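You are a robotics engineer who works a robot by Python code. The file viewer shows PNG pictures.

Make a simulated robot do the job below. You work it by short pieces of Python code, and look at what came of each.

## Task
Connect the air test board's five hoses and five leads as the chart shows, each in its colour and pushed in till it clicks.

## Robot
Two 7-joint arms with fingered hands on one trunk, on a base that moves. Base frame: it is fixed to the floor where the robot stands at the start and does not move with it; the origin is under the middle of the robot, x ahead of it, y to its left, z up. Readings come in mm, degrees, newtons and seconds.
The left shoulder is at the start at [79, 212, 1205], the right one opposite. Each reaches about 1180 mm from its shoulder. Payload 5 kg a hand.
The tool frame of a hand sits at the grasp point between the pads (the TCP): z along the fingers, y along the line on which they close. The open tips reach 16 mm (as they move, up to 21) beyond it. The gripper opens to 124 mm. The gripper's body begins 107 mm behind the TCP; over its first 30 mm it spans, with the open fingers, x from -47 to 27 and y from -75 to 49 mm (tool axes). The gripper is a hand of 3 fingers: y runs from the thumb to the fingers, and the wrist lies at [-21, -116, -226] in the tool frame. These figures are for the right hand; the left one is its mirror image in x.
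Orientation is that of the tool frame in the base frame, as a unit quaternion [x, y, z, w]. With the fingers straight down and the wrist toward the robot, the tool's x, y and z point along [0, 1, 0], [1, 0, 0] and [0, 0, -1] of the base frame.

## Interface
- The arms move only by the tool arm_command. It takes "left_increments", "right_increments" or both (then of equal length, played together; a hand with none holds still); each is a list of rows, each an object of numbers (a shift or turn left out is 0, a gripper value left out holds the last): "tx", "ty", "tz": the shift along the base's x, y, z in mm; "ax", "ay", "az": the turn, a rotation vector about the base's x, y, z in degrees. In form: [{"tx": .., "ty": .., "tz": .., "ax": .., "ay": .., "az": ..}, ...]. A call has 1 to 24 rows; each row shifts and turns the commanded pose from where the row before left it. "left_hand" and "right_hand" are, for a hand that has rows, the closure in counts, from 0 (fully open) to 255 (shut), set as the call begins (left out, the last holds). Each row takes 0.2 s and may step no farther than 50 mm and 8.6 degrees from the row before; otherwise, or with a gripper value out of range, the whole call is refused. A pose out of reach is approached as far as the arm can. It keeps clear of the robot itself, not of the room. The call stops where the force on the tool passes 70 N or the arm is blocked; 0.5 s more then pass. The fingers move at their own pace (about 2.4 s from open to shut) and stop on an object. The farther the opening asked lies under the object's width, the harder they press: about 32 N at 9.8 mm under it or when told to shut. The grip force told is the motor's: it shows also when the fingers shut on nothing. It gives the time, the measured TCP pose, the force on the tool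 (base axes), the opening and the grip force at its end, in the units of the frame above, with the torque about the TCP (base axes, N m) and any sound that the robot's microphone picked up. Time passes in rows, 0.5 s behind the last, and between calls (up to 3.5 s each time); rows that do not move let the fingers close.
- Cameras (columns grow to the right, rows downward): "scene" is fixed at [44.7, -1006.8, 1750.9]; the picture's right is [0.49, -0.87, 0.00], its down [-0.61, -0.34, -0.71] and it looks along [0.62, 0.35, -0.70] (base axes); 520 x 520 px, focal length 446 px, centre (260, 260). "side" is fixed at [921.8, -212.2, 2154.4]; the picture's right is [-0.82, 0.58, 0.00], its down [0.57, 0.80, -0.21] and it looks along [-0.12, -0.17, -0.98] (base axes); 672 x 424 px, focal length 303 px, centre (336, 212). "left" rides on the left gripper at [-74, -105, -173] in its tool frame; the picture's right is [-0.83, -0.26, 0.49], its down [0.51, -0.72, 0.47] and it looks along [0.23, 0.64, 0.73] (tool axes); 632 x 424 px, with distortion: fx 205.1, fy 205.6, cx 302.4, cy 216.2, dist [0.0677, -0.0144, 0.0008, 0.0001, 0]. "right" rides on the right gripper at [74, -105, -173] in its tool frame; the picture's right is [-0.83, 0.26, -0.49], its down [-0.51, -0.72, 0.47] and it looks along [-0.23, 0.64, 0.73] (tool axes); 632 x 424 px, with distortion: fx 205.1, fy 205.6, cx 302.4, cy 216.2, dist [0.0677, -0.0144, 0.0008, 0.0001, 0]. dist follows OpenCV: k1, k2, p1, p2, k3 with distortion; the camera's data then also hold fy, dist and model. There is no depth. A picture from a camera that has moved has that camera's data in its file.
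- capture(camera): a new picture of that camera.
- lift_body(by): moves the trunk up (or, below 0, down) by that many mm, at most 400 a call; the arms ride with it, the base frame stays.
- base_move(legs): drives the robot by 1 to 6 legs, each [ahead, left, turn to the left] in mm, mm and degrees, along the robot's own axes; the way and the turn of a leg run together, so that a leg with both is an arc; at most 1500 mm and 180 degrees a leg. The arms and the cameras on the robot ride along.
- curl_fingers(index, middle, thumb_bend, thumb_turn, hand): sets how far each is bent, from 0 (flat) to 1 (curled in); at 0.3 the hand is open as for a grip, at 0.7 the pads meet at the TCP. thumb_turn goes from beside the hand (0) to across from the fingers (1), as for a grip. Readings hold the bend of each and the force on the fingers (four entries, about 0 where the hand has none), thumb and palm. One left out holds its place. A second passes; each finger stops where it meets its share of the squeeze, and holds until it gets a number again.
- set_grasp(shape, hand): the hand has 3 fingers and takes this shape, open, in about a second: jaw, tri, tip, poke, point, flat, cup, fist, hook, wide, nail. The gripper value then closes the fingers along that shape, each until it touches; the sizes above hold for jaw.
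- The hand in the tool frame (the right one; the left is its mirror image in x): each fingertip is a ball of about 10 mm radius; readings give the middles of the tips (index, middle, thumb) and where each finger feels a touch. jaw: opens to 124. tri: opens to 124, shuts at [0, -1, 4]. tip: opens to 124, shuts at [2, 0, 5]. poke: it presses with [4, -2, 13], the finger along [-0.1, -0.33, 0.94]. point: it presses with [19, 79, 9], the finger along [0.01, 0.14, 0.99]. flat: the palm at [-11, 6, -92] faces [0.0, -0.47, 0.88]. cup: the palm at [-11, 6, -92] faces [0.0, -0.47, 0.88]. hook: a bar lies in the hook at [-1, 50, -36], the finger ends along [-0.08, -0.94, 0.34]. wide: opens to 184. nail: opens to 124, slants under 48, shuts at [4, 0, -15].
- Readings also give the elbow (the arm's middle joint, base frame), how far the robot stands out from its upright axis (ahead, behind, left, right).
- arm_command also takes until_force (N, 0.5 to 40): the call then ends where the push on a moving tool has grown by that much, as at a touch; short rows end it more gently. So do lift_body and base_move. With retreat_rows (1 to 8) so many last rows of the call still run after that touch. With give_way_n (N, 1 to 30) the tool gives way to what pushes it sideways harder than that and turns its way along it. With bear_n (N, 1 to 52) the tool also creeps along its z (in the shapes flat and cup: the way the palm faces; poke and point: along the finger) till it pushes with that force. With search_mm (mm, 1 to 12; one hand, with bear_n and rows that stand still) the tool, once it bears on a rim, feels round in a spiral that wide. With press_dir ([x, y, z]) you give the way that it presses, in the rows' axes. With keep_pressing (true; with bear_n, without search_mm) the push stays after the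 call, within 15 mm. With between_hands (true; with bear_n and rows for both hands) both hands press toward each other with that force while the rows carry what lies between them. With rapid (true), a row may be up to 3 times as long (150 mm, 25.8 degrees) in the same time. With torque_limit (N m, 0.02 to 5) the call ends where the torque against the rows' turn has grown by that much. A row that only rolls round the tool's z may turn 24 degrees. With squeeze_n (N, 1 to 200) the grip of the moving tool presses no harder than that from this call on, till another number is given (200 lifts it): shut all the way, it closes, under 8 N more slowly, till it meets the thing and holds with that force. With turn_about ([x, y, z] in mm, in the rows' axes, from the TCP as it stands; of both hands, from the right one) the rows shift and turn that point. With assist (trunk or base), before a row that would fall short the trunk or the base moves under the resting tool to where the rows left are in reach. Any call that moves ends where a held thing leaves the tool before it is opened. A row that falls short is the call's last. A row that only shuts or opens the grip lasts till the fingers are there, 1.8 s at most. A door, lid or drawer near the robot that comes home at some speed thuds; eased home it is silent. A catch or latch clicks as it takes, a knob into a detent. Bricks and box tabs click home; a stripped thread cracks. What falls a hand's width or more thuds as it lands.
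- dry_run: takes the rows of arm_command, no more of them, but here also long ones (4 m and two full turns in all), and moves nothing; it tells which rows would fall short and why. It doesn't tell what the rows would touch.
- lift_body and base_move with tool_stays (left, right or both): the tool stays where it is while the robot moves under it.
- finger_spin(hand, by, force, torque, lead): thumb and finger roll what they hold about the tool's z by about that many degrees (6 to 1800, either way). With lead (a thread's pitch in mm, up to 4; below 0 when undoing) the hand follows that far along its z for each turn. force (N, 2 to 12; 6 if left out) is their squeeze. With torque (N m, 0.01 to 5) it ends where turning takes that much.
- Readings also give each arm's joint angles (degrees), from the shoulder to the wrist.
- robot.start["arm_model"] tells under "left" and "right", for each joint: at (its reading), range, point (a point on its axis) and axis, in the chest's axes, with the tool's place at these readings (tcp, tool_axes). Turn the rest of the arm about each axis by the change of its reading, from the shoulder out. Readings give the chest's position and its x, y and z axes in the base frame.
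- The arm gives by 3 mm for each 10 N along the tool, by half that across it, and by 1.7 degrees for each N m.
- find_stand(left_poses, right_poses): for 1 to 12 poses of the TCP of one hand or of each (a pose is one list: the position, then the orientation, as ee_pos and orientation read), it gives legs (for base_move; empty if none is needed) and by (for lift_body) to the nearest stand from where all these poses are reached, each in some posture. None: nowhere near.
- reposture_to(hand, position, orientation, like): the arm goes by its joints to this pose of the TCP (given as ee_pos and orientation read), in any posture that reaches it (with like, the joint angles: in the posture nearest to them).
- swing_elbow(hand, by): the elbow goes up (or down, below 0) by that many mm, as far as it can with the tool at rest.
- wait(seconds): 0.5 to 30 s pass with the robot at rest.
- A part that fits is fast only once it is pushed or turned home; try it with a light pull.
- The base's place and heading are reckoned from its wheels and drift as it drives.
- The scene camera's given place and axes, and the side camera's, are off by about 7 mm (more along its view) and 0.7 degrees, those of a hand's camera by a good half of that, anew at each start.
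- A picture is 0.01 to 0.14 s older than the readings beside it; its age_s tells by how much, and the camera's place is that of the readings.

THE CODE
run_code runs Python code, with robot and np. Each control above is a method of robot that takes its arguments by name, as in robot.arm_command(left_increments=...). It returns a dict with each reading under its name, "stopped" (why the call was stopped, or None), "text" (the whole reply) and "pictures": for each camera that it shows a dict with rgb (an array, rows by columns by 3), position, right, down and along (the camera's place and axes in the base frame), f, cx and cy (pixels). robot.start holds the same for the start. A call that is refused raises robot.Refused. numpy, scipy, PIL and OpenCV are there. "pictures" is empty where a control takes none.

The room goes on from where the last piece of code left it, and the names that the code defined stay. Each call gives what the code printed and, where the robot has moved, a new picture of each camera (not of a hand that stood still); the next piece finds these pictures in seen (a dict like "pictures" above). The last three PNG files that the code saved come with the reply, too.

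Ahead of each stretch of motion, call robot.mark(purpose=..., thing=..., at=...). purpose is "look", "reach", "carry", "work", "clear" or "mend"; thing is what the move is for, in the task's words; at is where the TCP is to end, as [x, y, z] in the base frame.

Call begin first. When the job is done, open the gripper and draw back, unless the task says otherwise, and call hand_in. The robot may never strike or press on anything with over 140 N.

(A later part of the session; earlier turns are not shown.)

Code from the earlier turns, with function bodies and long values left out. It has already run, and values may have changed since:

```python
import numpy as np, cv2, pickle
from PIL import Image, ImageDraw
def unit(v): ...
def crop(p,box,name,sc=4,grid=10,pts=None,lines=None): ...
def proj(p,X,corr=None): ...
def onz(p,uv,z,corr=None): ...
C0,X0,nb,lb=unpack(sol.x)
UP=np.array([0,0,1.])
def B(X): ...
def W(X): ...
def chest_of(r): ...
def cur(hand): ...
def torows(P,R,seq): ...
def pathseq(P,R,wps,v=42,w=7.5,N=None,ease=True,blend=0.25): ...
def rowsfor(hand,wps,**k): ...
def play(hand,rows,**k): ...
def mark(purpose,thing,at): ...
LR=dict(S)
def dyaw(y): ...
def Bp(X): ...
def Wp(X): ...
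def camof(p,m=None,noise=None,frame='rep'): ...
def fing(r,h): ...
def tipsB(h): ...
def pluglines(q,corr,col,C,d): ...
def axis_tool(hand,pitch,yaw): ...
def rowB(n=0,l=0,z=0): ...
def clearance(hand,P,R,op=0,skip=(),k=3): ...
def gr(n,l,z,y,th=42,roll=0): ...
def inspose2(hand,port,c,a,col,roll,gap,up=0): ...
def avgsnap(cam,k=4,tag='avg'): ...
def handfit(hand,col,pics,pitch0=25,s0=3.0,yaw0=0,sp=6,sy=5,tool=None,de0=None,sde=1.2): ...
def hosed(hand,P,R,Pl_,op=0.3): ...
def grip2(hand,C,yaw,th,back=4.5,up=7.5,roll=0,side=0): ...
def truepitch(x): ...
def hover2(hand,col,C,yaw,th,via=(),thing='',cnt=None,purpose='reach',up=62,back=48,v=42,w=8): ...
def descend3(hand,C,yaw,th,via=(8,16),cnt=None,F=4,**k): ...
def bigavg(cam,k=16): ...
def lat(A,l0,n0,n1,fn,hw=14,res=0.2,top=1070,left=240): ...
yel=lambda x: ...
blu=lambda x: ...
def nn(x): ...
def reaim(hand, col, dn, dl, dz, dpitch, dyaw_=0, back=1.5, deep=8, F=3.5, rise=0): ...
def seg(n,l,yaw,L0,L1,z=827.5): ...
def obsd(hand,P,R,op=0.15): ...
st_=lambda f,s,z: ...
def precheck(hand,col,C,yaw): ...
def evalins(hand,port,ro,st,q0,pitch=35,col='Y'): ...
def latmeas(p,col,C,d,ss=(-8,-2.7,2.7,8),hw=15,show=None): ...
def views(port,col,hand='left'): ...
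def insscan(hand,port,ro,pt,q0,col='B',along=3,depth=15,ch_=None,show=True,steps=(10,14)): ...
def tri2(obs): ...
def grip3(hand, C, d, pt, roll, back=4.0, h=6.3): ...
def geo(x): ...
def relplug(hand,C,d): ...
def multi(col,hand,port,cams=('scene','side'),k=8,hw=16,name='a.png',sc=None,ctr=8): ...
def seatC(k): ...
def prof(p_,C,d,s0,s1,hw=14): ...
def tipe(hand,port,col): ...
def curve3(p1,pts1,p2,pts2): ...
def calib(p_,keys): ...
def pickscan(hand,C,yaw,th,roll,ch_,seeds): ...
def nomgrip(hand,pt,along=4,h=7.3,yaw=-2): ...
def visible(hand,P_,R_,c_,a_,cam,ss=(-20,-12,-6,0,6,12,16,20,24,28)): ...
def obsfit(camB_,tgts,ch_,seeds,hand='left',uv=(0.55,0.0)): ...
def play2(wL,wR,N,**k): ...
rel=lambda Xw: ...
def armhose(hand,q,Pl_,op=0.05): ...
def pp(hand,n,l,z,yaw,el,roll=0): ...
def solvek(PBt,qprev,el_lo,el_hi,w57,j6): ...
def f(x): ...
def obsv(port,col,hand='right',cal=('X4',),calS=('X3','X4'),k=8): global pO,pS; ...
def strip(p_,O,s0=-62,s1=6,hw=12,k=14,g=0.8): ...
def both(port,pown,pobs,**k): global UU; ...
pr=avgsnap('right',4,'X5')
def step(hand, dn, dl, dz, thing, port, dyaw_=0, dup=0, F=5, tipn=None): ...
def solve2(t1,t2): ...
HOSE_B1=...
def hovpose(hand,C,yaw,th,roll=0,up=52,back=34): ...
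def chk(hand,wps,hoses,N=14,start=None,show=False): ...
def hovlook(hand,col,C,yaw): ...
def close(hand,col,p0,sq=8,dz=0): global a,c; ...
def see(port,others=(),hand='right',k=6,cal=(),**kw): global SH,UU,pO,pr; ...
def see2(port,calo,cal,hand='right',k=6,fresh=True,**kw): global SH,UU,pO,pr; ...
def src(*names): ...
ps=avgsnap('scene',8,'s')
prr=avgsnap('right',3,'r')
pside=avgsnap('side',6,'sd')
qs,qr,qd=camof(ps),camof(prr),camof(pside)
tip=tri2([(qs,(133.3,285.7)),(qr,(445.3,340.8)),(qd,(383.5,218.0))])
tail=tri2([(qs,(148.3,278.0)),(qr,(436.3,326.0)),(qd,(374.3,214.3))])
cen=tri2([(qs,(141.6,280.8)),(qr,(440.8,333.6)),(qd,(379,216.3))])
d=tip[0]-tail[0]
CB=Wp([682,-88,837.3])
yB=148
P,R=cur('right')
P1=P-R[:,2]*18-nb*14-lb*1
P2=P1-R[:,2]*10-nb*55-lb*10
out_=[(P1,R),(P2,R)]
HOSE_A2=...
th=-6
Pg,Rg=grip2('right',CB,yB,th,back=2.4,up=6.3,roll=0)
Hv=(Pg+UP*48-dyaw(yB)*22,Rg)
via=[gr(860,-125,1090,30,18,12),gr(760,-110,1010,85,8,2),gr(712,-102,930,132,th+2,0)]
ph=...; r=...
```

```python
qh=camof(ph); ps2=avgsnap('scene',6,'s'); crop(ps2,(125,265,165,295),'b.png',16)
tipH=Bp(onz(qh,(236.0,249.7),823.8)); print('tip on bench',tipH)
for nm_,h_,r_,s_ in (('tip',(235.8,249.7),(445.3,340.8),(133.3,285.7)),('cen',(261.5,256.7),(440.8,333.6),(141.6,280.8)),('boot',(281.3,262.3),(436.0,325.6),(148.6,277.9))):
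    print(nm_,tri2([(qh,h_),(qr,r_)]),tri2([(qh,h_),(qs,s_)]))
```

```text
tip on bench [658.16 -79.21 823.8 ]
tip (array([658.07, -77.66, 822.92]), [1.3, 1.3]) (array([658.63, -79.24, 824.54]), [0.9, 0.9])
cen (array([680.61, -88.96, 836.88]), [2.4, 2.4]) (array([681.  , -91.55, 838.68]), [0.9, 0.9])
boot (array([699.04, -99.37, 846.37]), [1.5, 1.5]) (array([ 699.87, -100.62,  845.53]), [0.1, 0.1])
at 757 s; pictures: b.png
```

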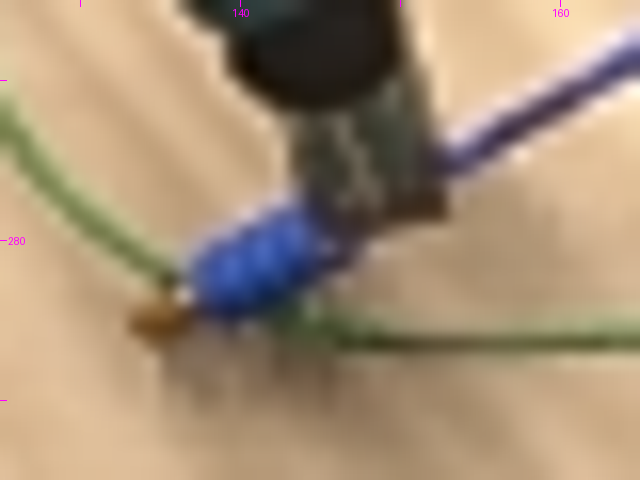

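```python
CB=onz(qh,(261.5,256.7),836.5); yB=152.5; print(Bp(CB))
Pg,Rg=grip2('right',CB,yB,-4,back=2.6,up=6.2,roll=0); d_=dyaw(yB)
r=play('right',rowsfor('right',[(Pg-5*d_+UP*18,Rg),(Pg,Rg)],v=12,w=4,blend=0.2),until_force=3)
print(B(cur('right')[0]-Pg),tipsB('right'),r['right_finger forces'])
ph2=avgsnap('right',2,'pre'); q2=camof(ph2); d3=W(unit(np.array([-41.3,21.3,-22.2])))
u=proj(q2,CB); crop(ph2,(int(u[0])-40,int(u[1])-36,int(u[0])+40,int(u[1])+36),'a.png',10,lines=pluglines(q2,None,'B',CB,d3))
t=np.array(tipsB('right')); m=(t[0]+t[2])/2-Bp(CB); dB=B(d3); lf=unit(np.cross([0,0,1.],dB)); print('behind %.1f left %.1f up %.1f'%(-m@dB,m@lf,m@np.cross(dB,lf)))
```

```text
[681.14 -91.3  836.5 ]
stopped: None | t 759.6
  right B [693.78 -69.05 828.6 ] F [0.38 0.68 0.1 ] open 24.5 grip 0.1 q [59.4, 84.8, -89.1, 94.7, 130.7, -34.7, -87.2] el [ 296. -213. 1323.]
   ["right joints allow a turn about the tool's z of: [20.0, -140.0]"]
[-0.87  1.06  0.36] [[694.0, -70.1, 841.6], [694.3, -100.2, 886.4], [674.1, -110.8, 845.2]] [0.0, 0.1, 0.1, 0.1, 0.1, 0.0]
behind 5.0 left -2.1 up 5.3
at 760 s; pictures: scene, right, side, a.png
```

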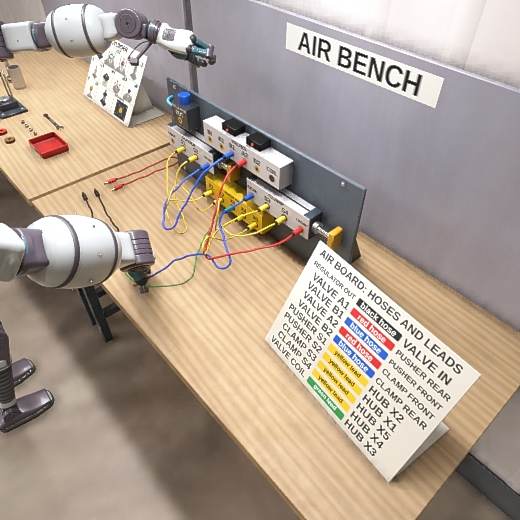

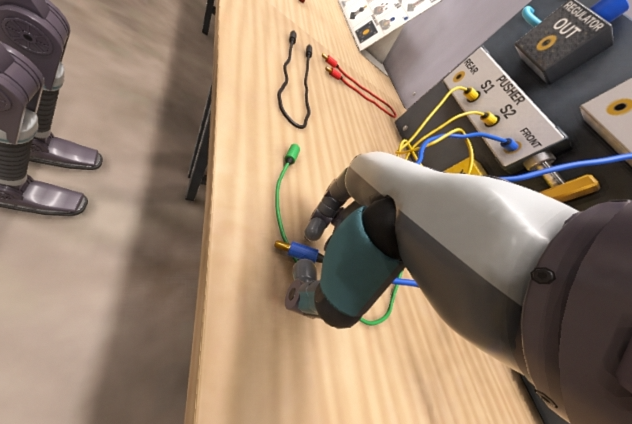

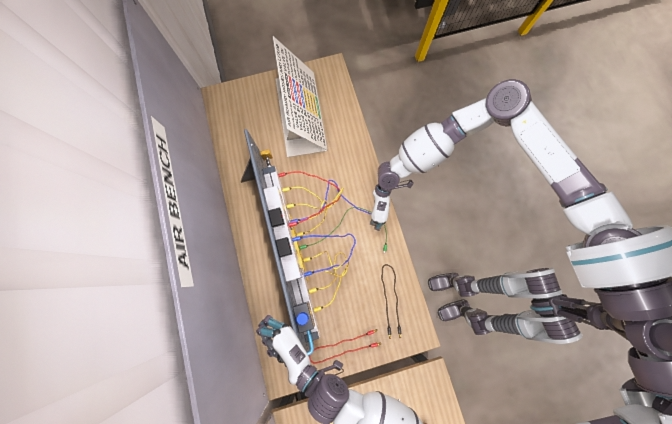

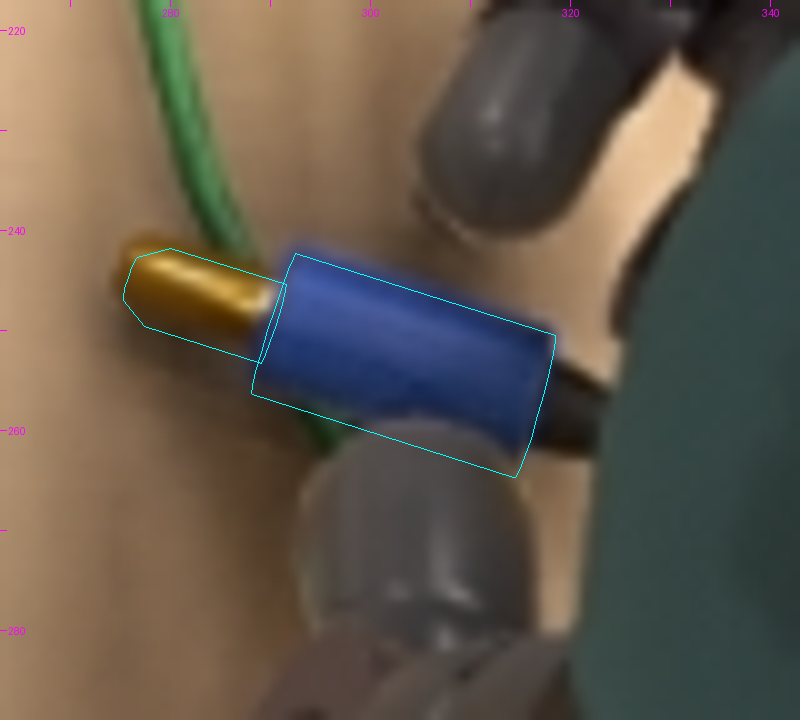

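```python
r=play('right',[dict(tz=0),dict(tz=0)],right_hand=255,squeeze_n=8); fing(r,'right')
p=avgsnap('right',2,'shut'); c,a=handfit('right','B',[p],pitch0=21,s0=3.2,yaw0=-2,sp=2,de0=5.0)
Pi,Ri=inspose2('right','B2',c,a,'B',22,20,up=-3); print(Bp(Pi))
for ro in (16,20,24,28):
    P_,R_=inspose2('right','B2',c,a,'B',ro,-15); print(ro,clearance('right',P_,R_,0,skip=('B2',),k=3),hosed('right',P_,R_,HOSE_A2,0.1))
```

```text
stopped: None | t 761.5
  right B [693.94 -68.88 828.7 ] F [-0.37 -0.14  0.3 ] open 6.3 grip 4.0 q [59.4, 84.8, -89.1, 94.7, 130.7, -34.7, -87.1] el [ 296. -213. 1323.]
   ['left_mean force: [-0.12, -0.07, 0.12]', 'right_mean force: [0.27, -0.02, 0.38]', 'right_touch: [[1.7, 5.3, -7.1], -, [2.2, -9.5, -8.5]]', "right joints allow a turn about the tool's z of: [20.0, -140.0]"]
  tips [[6.9, 12.0, -13.6], [-12.4, -5.1, -66.3], [2.8, -17.0, -16.5]] ff [3.3, 0.1, 0.0, 0.0, 3.1, 0.0] bend [0.74, 0.98, 0.5, 1.0] mom [ 0.01  0.03 -0.06]
in hand: centre [  1.61  -2.43 -10.84] pitch 20.7 yaw -2.1 along -1.5 dy 0.01 h 5.1 (prior 5.0) score 208
[1003.2  -158.54 1072.02]
16 [(1.8, 'valves', 'index'), (8.3, 'A2', 'thumb'), (16.6, 'sol', 'thumb')] (14, 'thumb')
20 [(1.8, 'valves', 'index'), (11.2, 'A2', 'thumb'), (15.6, 'sol', 'thumb')] (17, 'thumb')
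24 [(1.8, 'valves', 'index'), (14.1, 'A2', 'thumb'), (14.8, 'sol', 'thumb')] (20, 'thumb')
28 [(1.8, 'valves', 'index'), (14.2, 'sol', 'thumb'), (16.9, 'A2', 'thumb')] (23, 'thumb')
at 762 s; pictures: scene, right, side, fit.png
```

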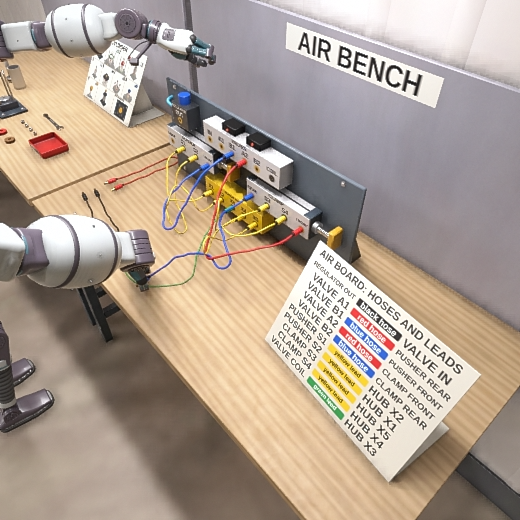

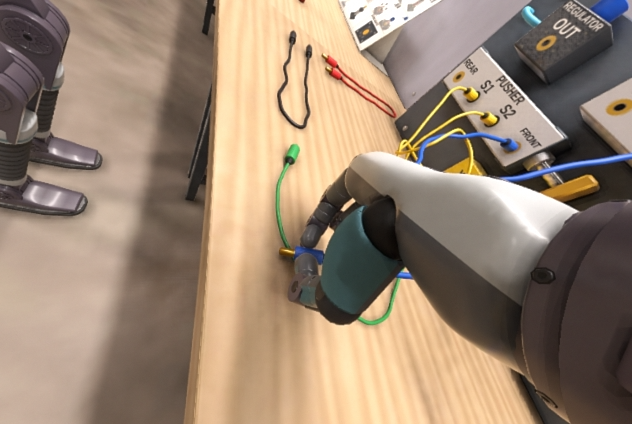

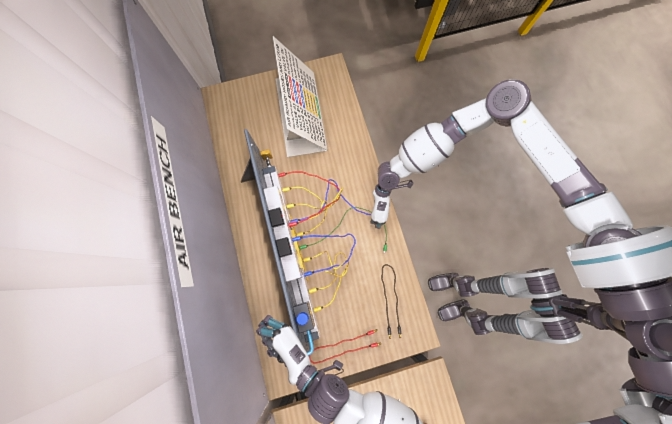

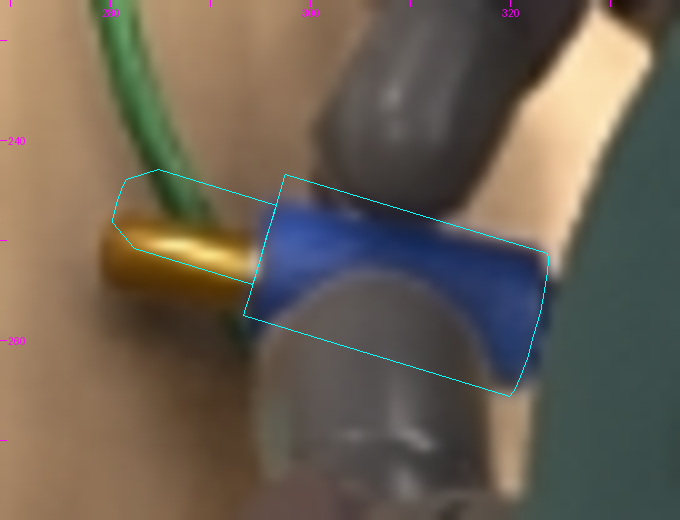

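```python
p=avgsnap('right',4,'shut'); ps2=avgsnap('scene',8,'s')
c,a=handfit('right','B',[p],pitch0=15,s0=0,yaw0=-12,sp=10,sy=10,de0=9,sde=3)
crop(ps2,(122,260,166,297),'b.png',16); crop(p,(270,225,335,280),'a.png',13)
P,R=cur('right'); print(Bp(P+R@c),B(R@a),LR['right_touch'],tipsB('right'))
```

```text
in hand: centre [-0.76 -1.86 -7.58] pitch 20.4 yaw -14.7 along -2.7 dy -0.05 h 9.0 (prior 9.0) score 189
[687.84 -93.54 836.32] [-0.9   0.19 -0.39] [[1.7, 5.3, -7.1], None, [2.2, -9.5, -8.5]] [[687.3, -77.5, 841.8], [693.3, -100.0, 895.7], [677.1, -104.9, 845.0]]
at 762 s; pictures: fit.png, b.png, a.png
```

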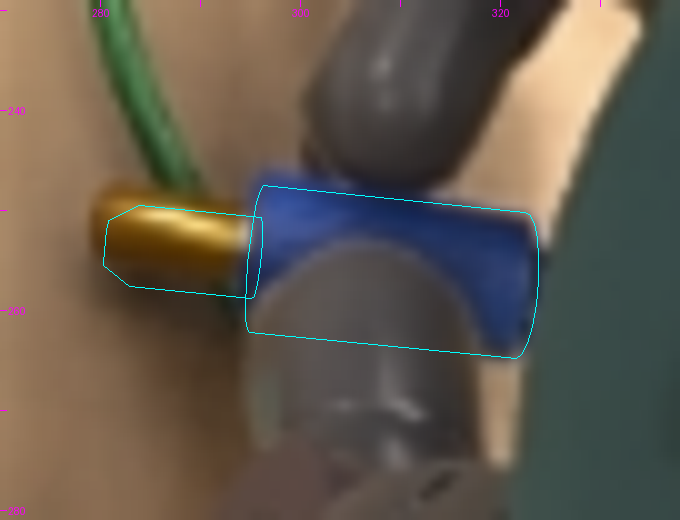

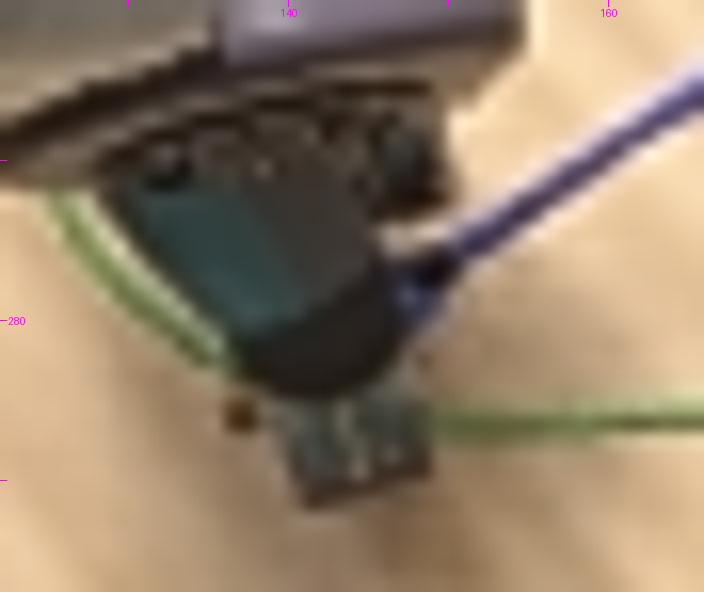

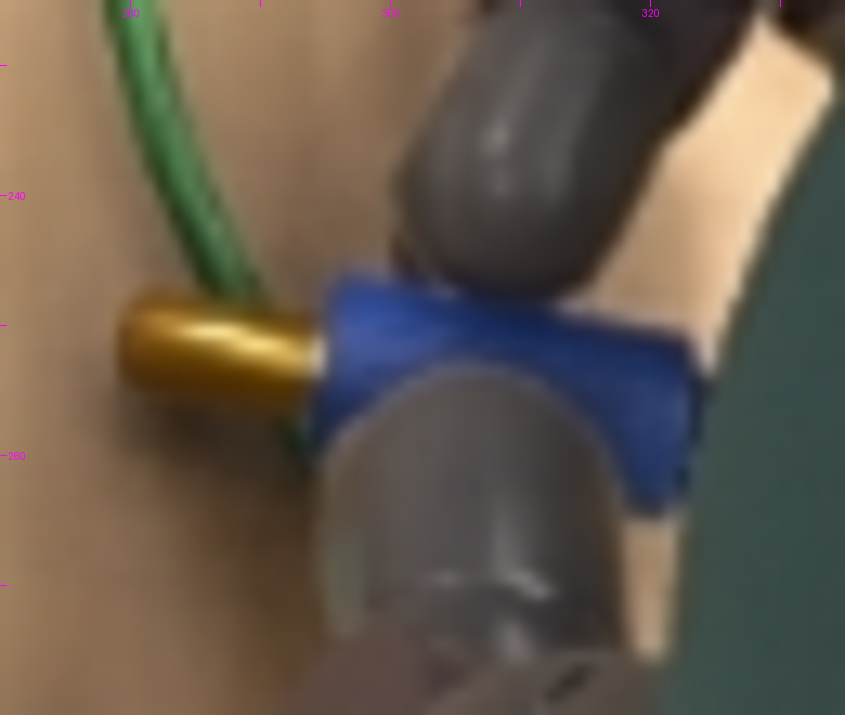

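```python
q2=camof(p); qs2=camof(ps2)
tp=tri2([(q2,(279.6,251.2)),(qs2,(136.0,286.2))]); rr=tri2([(q2,(322.8,258.0)),(qs2,(148.3,278.0))]); print(tp,rr,Bp(onz(q2,(279.8,251.2),823.5)))
d=tp[0]-rr[0]; print(np.linalg.norm(d),np.degrees(np.arctan2(d[1],d[0])),np.degrees(np.arcsin(d[2]/np.linalg.norm(d))))
ims=[]
for pt,yw,de in ((20,-12,8),(28,-6,8),(34,0,8),(28,-6,6)):
    c_,a_=handfit('right','B',[p],pitch0=pt,s0=-3,yaw0=yw,sp=1.0,sy=4,de0=de,sde=1.0); print('   ',Bp(P+R@(c_+28.5*a_)),B(R@a_)); ims.append(np.array(Image.open('fit.png').convert('RGB').resize((510,390))))
Image.fromarray(np.vstack([np.hstack(ims[:2]),np.hstack(ims[2:])])).save('fit.png')
```

```text
(array([663.93, -84.52, 822.51]), [1.1, 1.1]) (array([700.63, -96.74, 841.75]), [0.1, 0.1]) [662.44 -85.41 823.5 ]
43.201996740689054 161.58458332723256 -26.45128681435877
in hand: centre [-0.56 -2.07 -7.88] pitch 20.0 yaw -14.9 along -2.7 dy -0.27 h 8.6 (prior 8.0) score 187
    [661.82 -88.23 825.57] [-0.9   0.19 -0.39]
in hand: centre [ 0.2  -2.55 -8.35] pitch 26.3 yaw -11.6 along -1.2 dy -0.30 h 8.1 (prior 8.0) score 187
    [662.58 -87.37 823.08] [-0.84  0.22 -0.49]
in hand: centre [-0.45 -2.59 -8.72] pitch 34.2 yaw -6.2 along -0.8 dy -0.18 h 8.2 (prior 8.0) score 172
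    [665.97 -86.22 820.03] [-0.74  0.27 -0.61]
in hand: centre [ -0.31  -2.29 -11.46] pitch 27.4 yaw 2.3 along -2.9 dy 0.32 h 5.6 (prior 6.0) score 155
    [666.03 -81.15 825.43] [-0.74  0.44 -0.52]
at 762 s; pictures: fit.png
```

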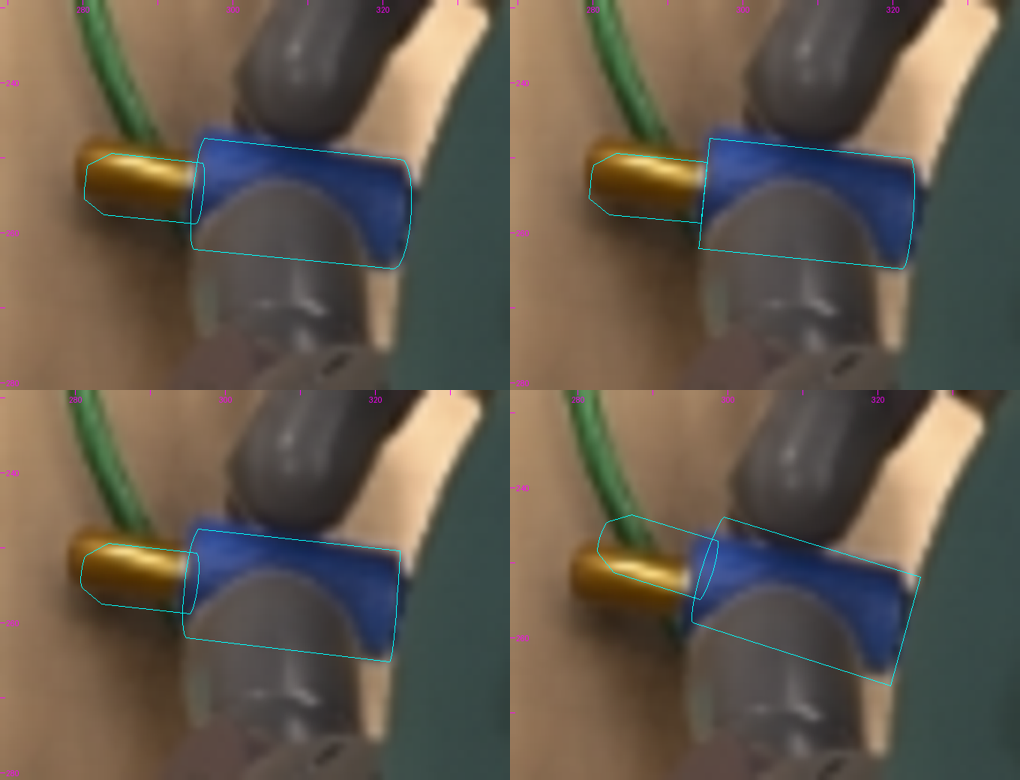

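```python
CB=Wp([687.3,-93.2,836.3]); yB=156
Pg,Rg=grip2('right',CB,yB,-5,back=3.2,up=5.4,roll=0); print(B(Pg-P))
mark('mend','blue hose plug (pinch too near its front)',Pg)
r=play('right',[rowB(0),rowB(0)]+rowsfor('right',[(Pg,Rg)],v=4,w=2,ease=False),right_hand=216,until_force=4)
print(B(cur('right')[0]-Pg),tipsB('right'),r['right_finger forces'])
ph2=avgsnap('right',3,'pre'); q2=camof(ph2); ps2=avgsnap('scene',8,'s'); d3=W(unit(np.array([-36.7,12.2,-19.2])))
crop(ph2,(265,218,345,285),'a.png',10,lines=pluglines(q2,None,'B',CB,d3)); crop(ps2,(122,260,166,297),'b.png',16)
```

```text
[ 7.74 -2.98 -1.37]
stopped: None | t 763.8
  right B [702.24 -72.48 826.4 ] F [ 0.09  0.04 -0.4 ] open 20.0 grip 0.2 q [59.4, 83.7, -88.3, 92.9, 130.8, -37.0, -91.4] el [ 303. -214. 1320.]
   ["right joints allow a turn about the tool's z of: [30.0, -140.0]"]
[ 0.56 -0.62 -0.93] [[699.1, -74.9, 841.0], [701.4, -101.2, 883.9], [684.4, -112.3, 843.1]] [0.0, 0.0, 0.0, 0.0, 0.0, 0.0]
at 764 s; pictures: scene, right, side, a.png, b.png
```

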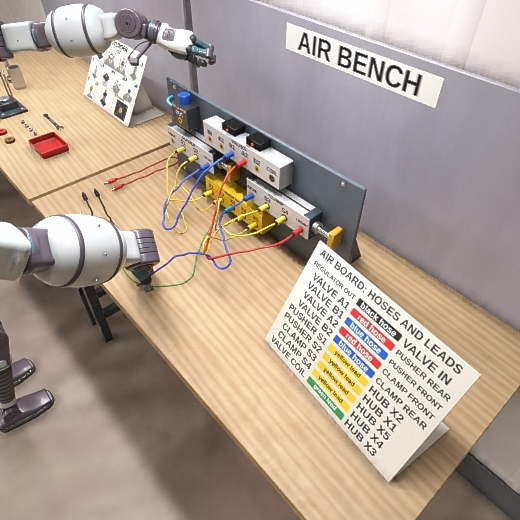

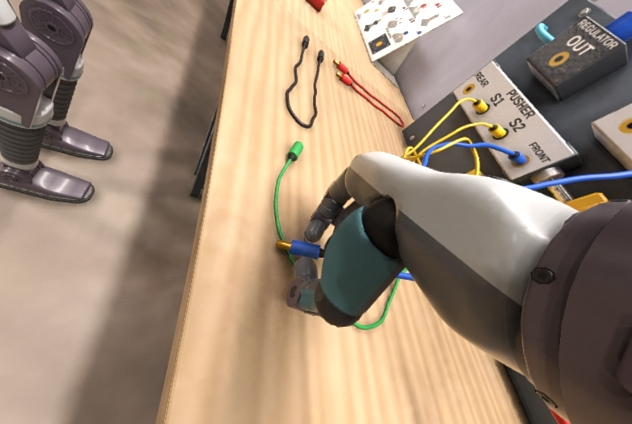

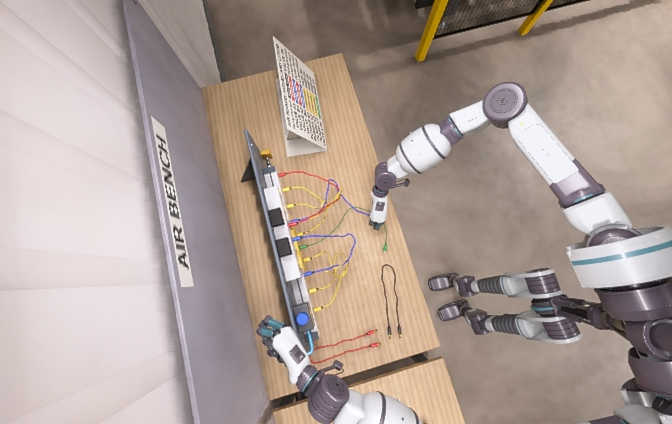

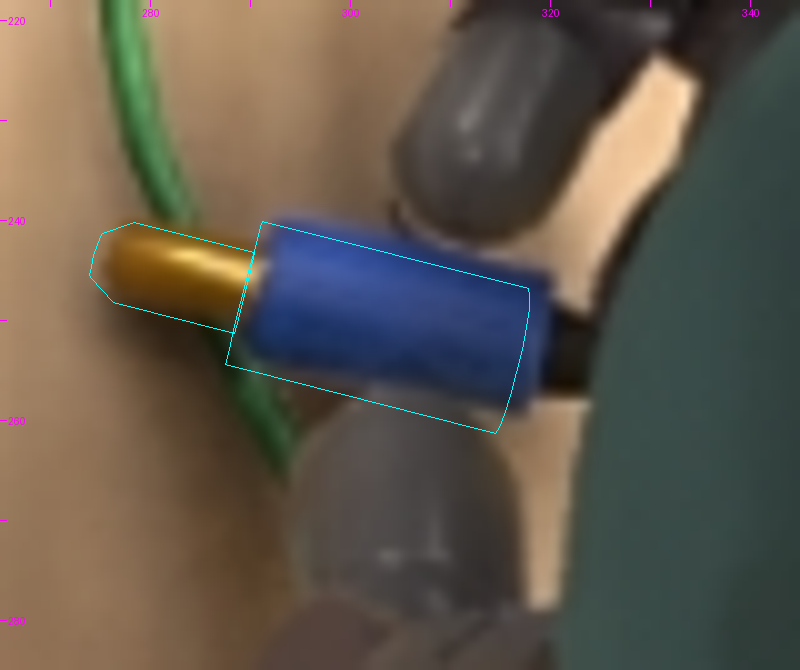

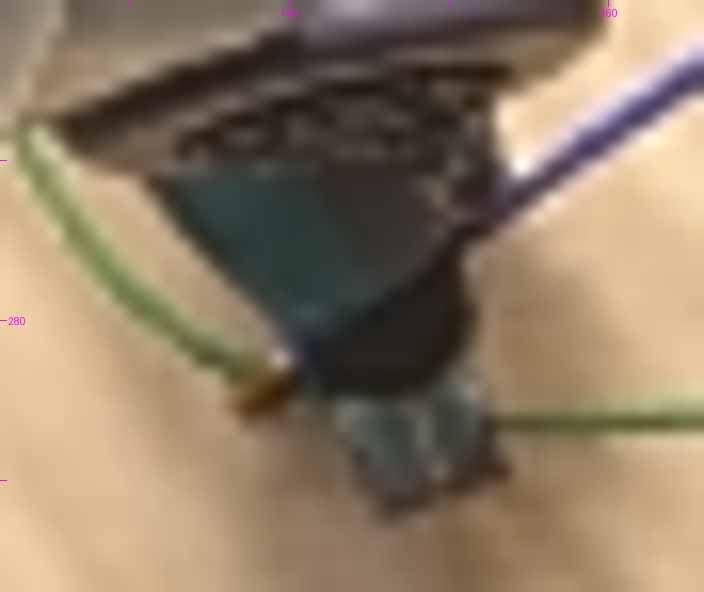

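```python
dB=B(d3); lf=unit(np.cross([0,0,1.],dB)); sh=-2.6*dB-0.8*lf
r=play('right',[rowB(*sh),rowB(0),rowB(0)],right_hand=255,squeeze_n=10); fing(r,'right')
p=avgsnap('right',3,'shut'); c,a=handfit('right','B',[p],pitch0=22,s0=2.5,yaw0=-5,sp=3,sy=6,de0=5.5,sde=2)
```

```text
stopped: None | t 764.8
  right B [704.52 -72.58 828.1 ] F [-0.29 -0.64 -0.1 ] open 12.2 grip 10.1 q [59.5, 83.6, -88.2, 92.8, 130.5, -37.3, -91.1] el [ 308. -210. 1319.]
   ['left_mean force: [-0.05, -0.06, -0.03]', 'right_mean force: [0.07, 0.22, -0.33]', 'right_touch: [[5.5, 7.1, -15.7], -, [2.4, -7.1, -16.6]]', "right joints allow a turn about the tool's z of: [30.0, -140.0]"]
  tips [[5.7, 14.8, -15.1], [-12.3, -4.8, -60.2], [3.1, -16.6, -18.0]] ff [4.2, 0.0, 0.0, 0.0, 4.4, 0.0] bend [0.74, 0.95, 0.5, 1.0] mom [ 0.01  0.01 -0.01]
in hand: centre [ 10.71  -1.83 -11.16] pitch 21.7 yaw -8.3 along 7.9 dy 0.22 h 2.7 (prior 5.5) score 175
at 765 s; pictures: scene, right, side, fit.png
```

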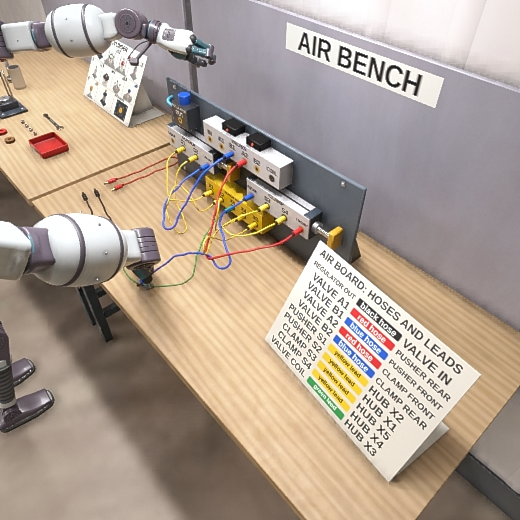

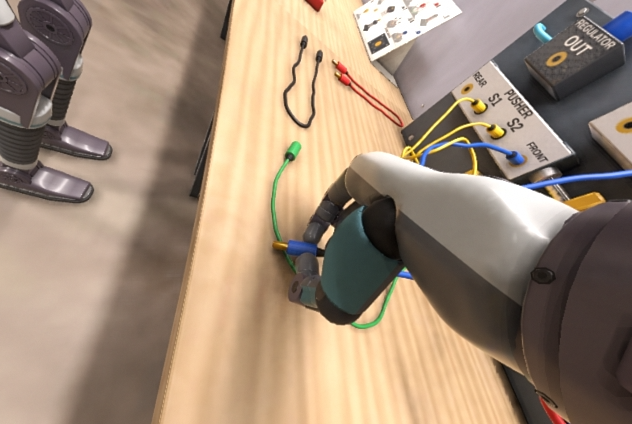

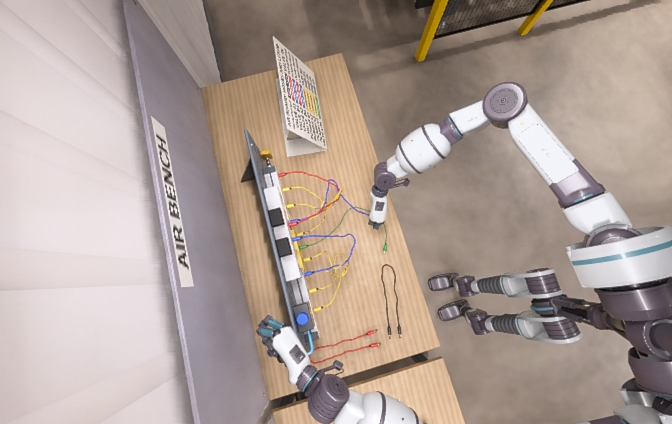

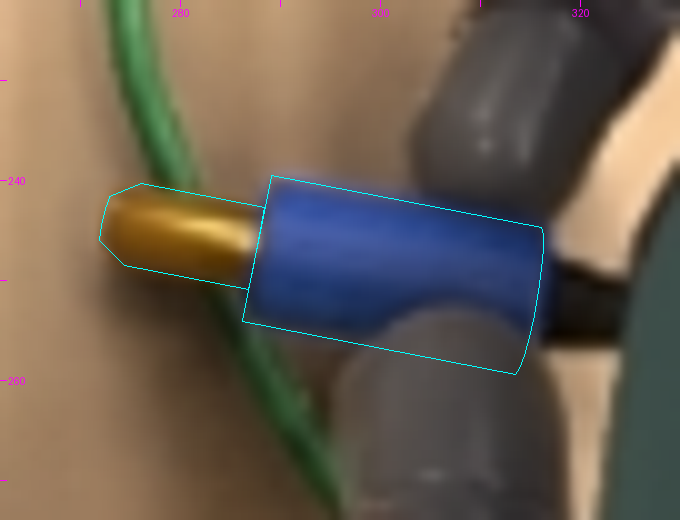

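```python
ps=avgsnap('scene',6,'s'); pside=avgsnap('side',6,'sd')
crop(ps,(160,145,310,285),'a.png',6); crop(pside,(270,160,380,250),'b.png',8)
```

```text
at 765 s; pictures: a.png, b.png
```

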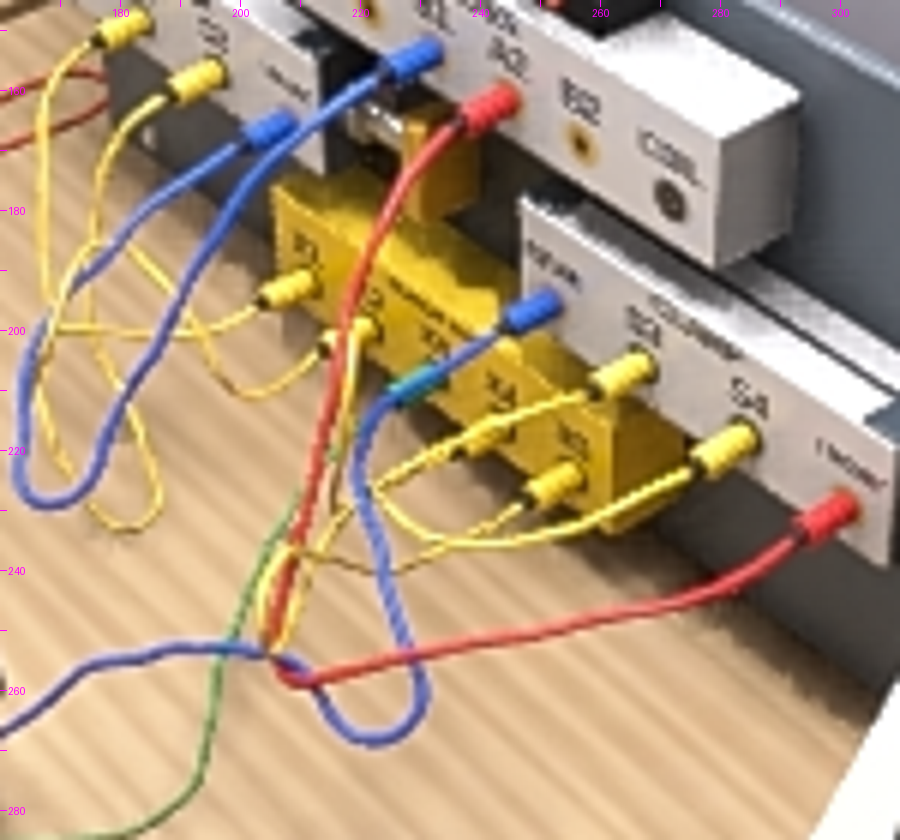

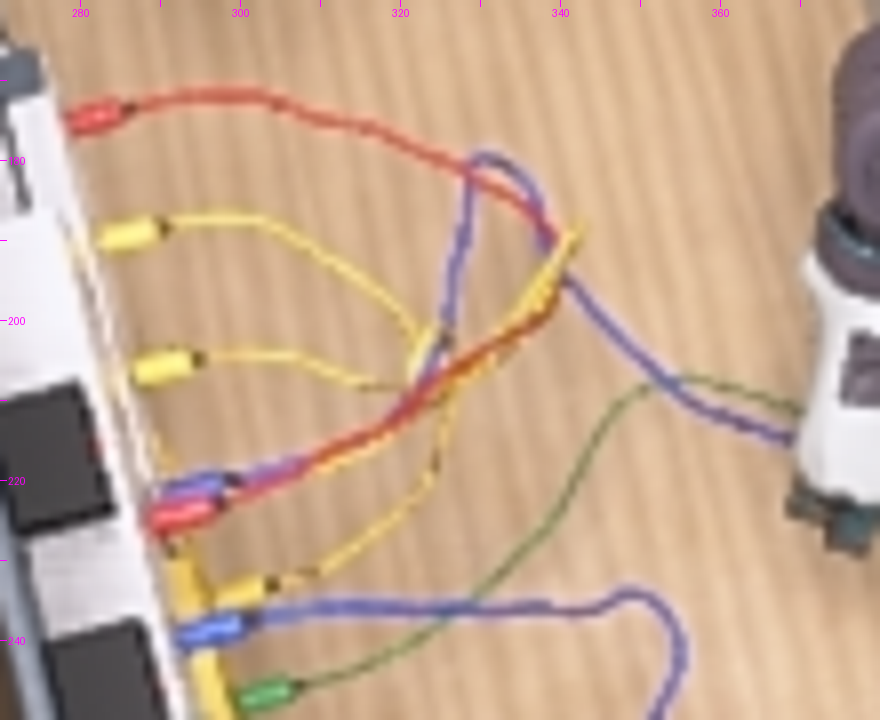

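```python
o_=curve3(ps,[(236,165.5),(228,173),(222,184),(217,200),(213,220),(208,240),(205.5,253),(209,258.5),(240,252.5),(275,244.5)],pside,[(298,223),(310,217.5),(320,212),(330,204.5),(338,199),(340,194),(337,186),(328,181),(315,175.5),(300,172),(287,173.5)])
print(curve3(ps,[(165,263),(175,256),(195,253),(214,264),(222,268.5),(230,262),(225,242),(220,222),(235,205)],pside,[(368,214.5),(356,210),(348,202),(341,195),(337,186),(331,179.5),(328,183),(326,200),(320,212),(300,220)]) and '')
```

```text
(236, 165.5) [[1018.0, -110.0, 1081.0]]
(228, 173) [[985.0, -116.0, 1074.0]]
(222, 184) [[956.0, -125.0, 1057.0]]
(217, 200) [[924.0, -140.0, 1027.0]]
(213, 220) [[891.0, -161.0, 988.0], [886.0, -165.0, 993.0], [850.0, -222.0, 1048.0]]
(208, 240) [[855.0, -182.0, 951.0], [834.0, -214.0, 985.0]]
(205.5, 253) [[828.0, -207.0, 938.0]]
(209, 258.5) [[843.0, -197.0, 900.0], [841.0, -199.0, 902.0], [828.0, -220.0, 926.0]]
(240, 252.5) [[973.0, -172.0, 822.0], [883.0, -285.0, 961.0]]
(275, 244.5) [[961.0, -332.0, 974.0], [962.0, -333.0, 974.0]]
(165, 263) [[750.0, -114.0, 881.0]]
(175, 256) [[778.0, -129.0, 902.0], [779.0, -130.0, 902.0]]
(195, 253) [[812.0, -180.0, 929.0]]
(214, 264) [[828.0, -240.0, 921.0], [828.0, -246.0, 927.0]]
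(222, 268.5) [[836.0, -265.0, 918.0]]
(230, 262) [[858.0, -273.0, 933.0], [869.0, -257.0, 914.0], [919.0, -190.0, 831.0], [927.0, -182.0, 821.0]]
(225, 242) [[857.0, -257.0, 994.0], [879.0, -227.0, 960.0], [911.0, -183.0, 911.0], [926.0, -166.0, 891.0]]
(220, 222) [[856.0, -243.0, 1051.0], [888.0, -198.0, 1006.0], [904.0, -176.0, 983.0]]
(235, 205) [[985.0, -142.0, 980.0]]
at 765 s; pictures: none, as the robot has not moved
```

```python
HOSE_A2=np.array([[1050,-110,1081],[1018,-110,1081],[985,-116,1074],[956,-125,1057],[924,-140,1027],[891,-161,988],[855,-182,951],[828,-207,935],[828,-222,928],[883,-285,958],[961,-332,974],[1020,-340,981],[1050,-340,981]],float)
a=axis_tool('right',22,-5)
Pi,Ri=inspose2('right','B2',c,a,'B',22,20,up=-3)
P,R=cur('right')
wps=[(P+UP*28+W([4,-2,0]),R),pp('right',722,-125,945,125,-8,0),pp('right',770,-160,1030,80,6,6),pp('right',855,-170,1078,36,14,14)]
o=chk('right',wps+[pp('right',945,-165,1080,8,5,20),(Pi,Ri)],[HOSE_B1,HOSE_A2],N=20)
print([armhose('right',x[2],HOSE_A2,0.2) for x in o])
mark('carry','blue hose plug to VALVE B2',Pi)
rows=rowsfor('right',wps,v=26,w=7); print(len(rows))
r=play('right',rows,squeeze_n=200,right_hand=255); fing(r,'right')
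p=avgsnap('right',3,'mid'); c,a=handfit('right','B',[p],pitch0=19,s0=5.0,yaw0=-4,sp=6,de0=4.0,sde=2)
```

```text
worst ((42, 'valves', 'thumb'), array([ 995., -156., 1070.]), array([ 80.,  62., -70.,  75.,  61., -83., 118.]), np.float64(0.0), array([ 474., -170., 1305.]))
  end ((42, 'valves', 'thumb'), array([ 995., -156., 1070.]), array([ 80.,  62., -70.,  75.,  61., -83., 118.]), np.float64(0.0), array([ 474., -170., 1305.])) max err 0.0
  hoses [(69, 'thumb'), (27, 'thumb')] margin 32 camarm (-102, 35) every row is in reach
[(132, 'palm'), (126, 'palm'), (114, 'middle'), (95, 'middle'), (99, 'middle'), (94, 'middle'), (85, 'index'), (83, 'index'), (84, 'index'), (89, 'index'), (87, 'index'), (87, 'index'), (84, 'index'), (86, 'index'), (93, 'index'), (78, 'index'), (74, 'index'), (52, 'thumb'), (38, 'thumb'), (27, 'thumb')]
22
stopped: None | t 769.8
  right B [ 860.35 -147.42 1078.7 ] F [-0.67  0.07 -0.6 ] open 8.3 grip 31.3 q [63.2, 90.2, -67.4, 100.7, 70.5, -41.9, 91.5] el [ 269. -221. 1368.]
   ['right_touch: [[4.0, 6.8, -14.0], -, [2.3, -7.7, -14.8]]', "right joints allow a turn about the tool's z of: [130.0, -30.0]"]
  tips [[5.7, 12.9, -14.5], [-12.8, -3.1, -71.1], [2.7, -13.8, -18.1]] ff [25.1, 0.0, 0.0, 0.0, 24.9, 0.0] bend [0.74, 1.0, 0.5, 1.0] mom [ 0.04 -0.01  0.02]
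in hand: centre [  9.57  -1.63 -10.1 ] pitch 21.0 yaw -6.9 along 7.3 dy -0.31 h 3.9 (prior 4.0) score 529
at 770 s; pictures: scene, right, side, fit.png
```

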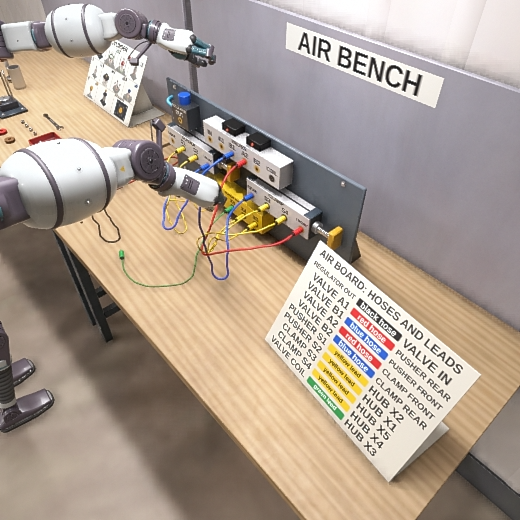

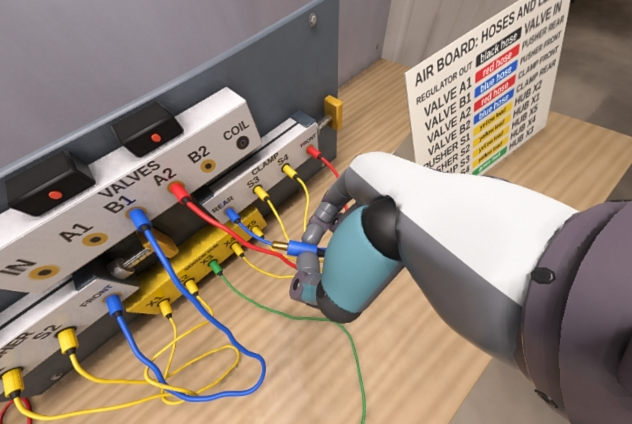

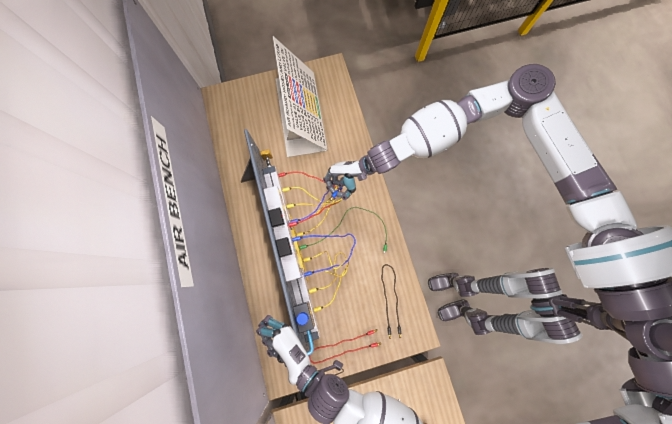

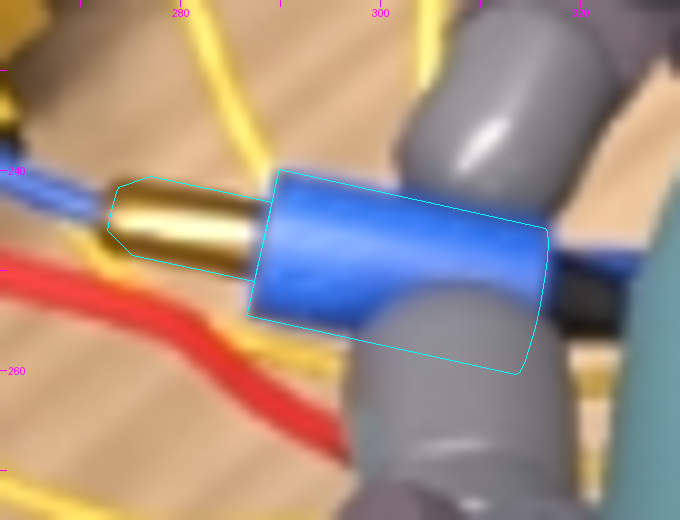

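```python
Pi,Ri=inspose2('right','B2',c,a,'B',22,20,up=-1)
wps=[pp('right',945,-165,1080,8,5,20),(Pi,Ri)]
o=chk('right',wps,[HOSE_A2],N=8)
r=play('right',rowsfor('right',wps,v=24,w=6)); fing(r,'right')
see2('B2',('A2','B1'),('B1',))
c,a=handfit('right','B',[pr],pitch0=21,s0=5,yaw0=-6,sp=5,de0=4.0); print(tipe('right','B2','B'))
```

```text
worst ((41, 'valves', 'thumb'), array([ 996., -156., 1070.]), array([ 76.,  61., -64.,  75.,  58., -85., 118.]), np.float64(0.0), array([ 474., -167., 1291.]))
  end ((41, 'valves', 'thumb'), array([ 996., -156., 1070.]), array([ 76.,  61., -64.,  75.,  58., -85., 118.]), np.float64(0.0), array([ 474., -167., 1291.])) max err 0.0
  hoses [(24, 'thumb')] margin 30 camarm (-101, 37) every row is in reach
stopped: None | t 775.7
  right B [1000.18 -133.06 1070.  ] F [ 0.29  0.64 -0.1 ] open 5.9 grip 31.2 q [76.1, 61.5, -64.6, 75.7, 58.7, -85.4, 118.1] el [ 479. -148. 1290.]
   ['right_touch: [[4.5, 7.1, -11.3], -, [6.1, -6.8, -11.5]]', "right joints allow a turn about the tool's z of: [80.0, -80.0]"]
  tips [[6.6, 13.5, -14.3], [-12.6, -3.2, -72.1], [4.5, -13.9, -17.2]] ff [27.5, 0.0, 0.1, 0.0, 26.3, 0.1] bend [0.74, 1.0, 0.5, 1.0] mom [ 0.01 -0.04  0.02]
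  cal right {'A2': [-0.2, -0.1, 0.1, 0.0], 'B1': [0.1, 0.2, 0.4, 0.5]}
   offset 0.24 [ 0.99 -0.15]
  cal left {'B1': [0.6, 0.9, 1.6, 2.0]}
   offset 1.79 [-0.28  0.96]
in hand: centre [12.4  -0.71 -9.4 ] pitch 15.9 yaw 0.1 along 8.3 dy -0.52 h 4.2 (prior 4.0) score 454
(array([-18.6 ,  -5.05,   0.92]), array([-8.28,  0.92]))
at 776 s; pictures: scene, right, side, a.png, fit.png
```

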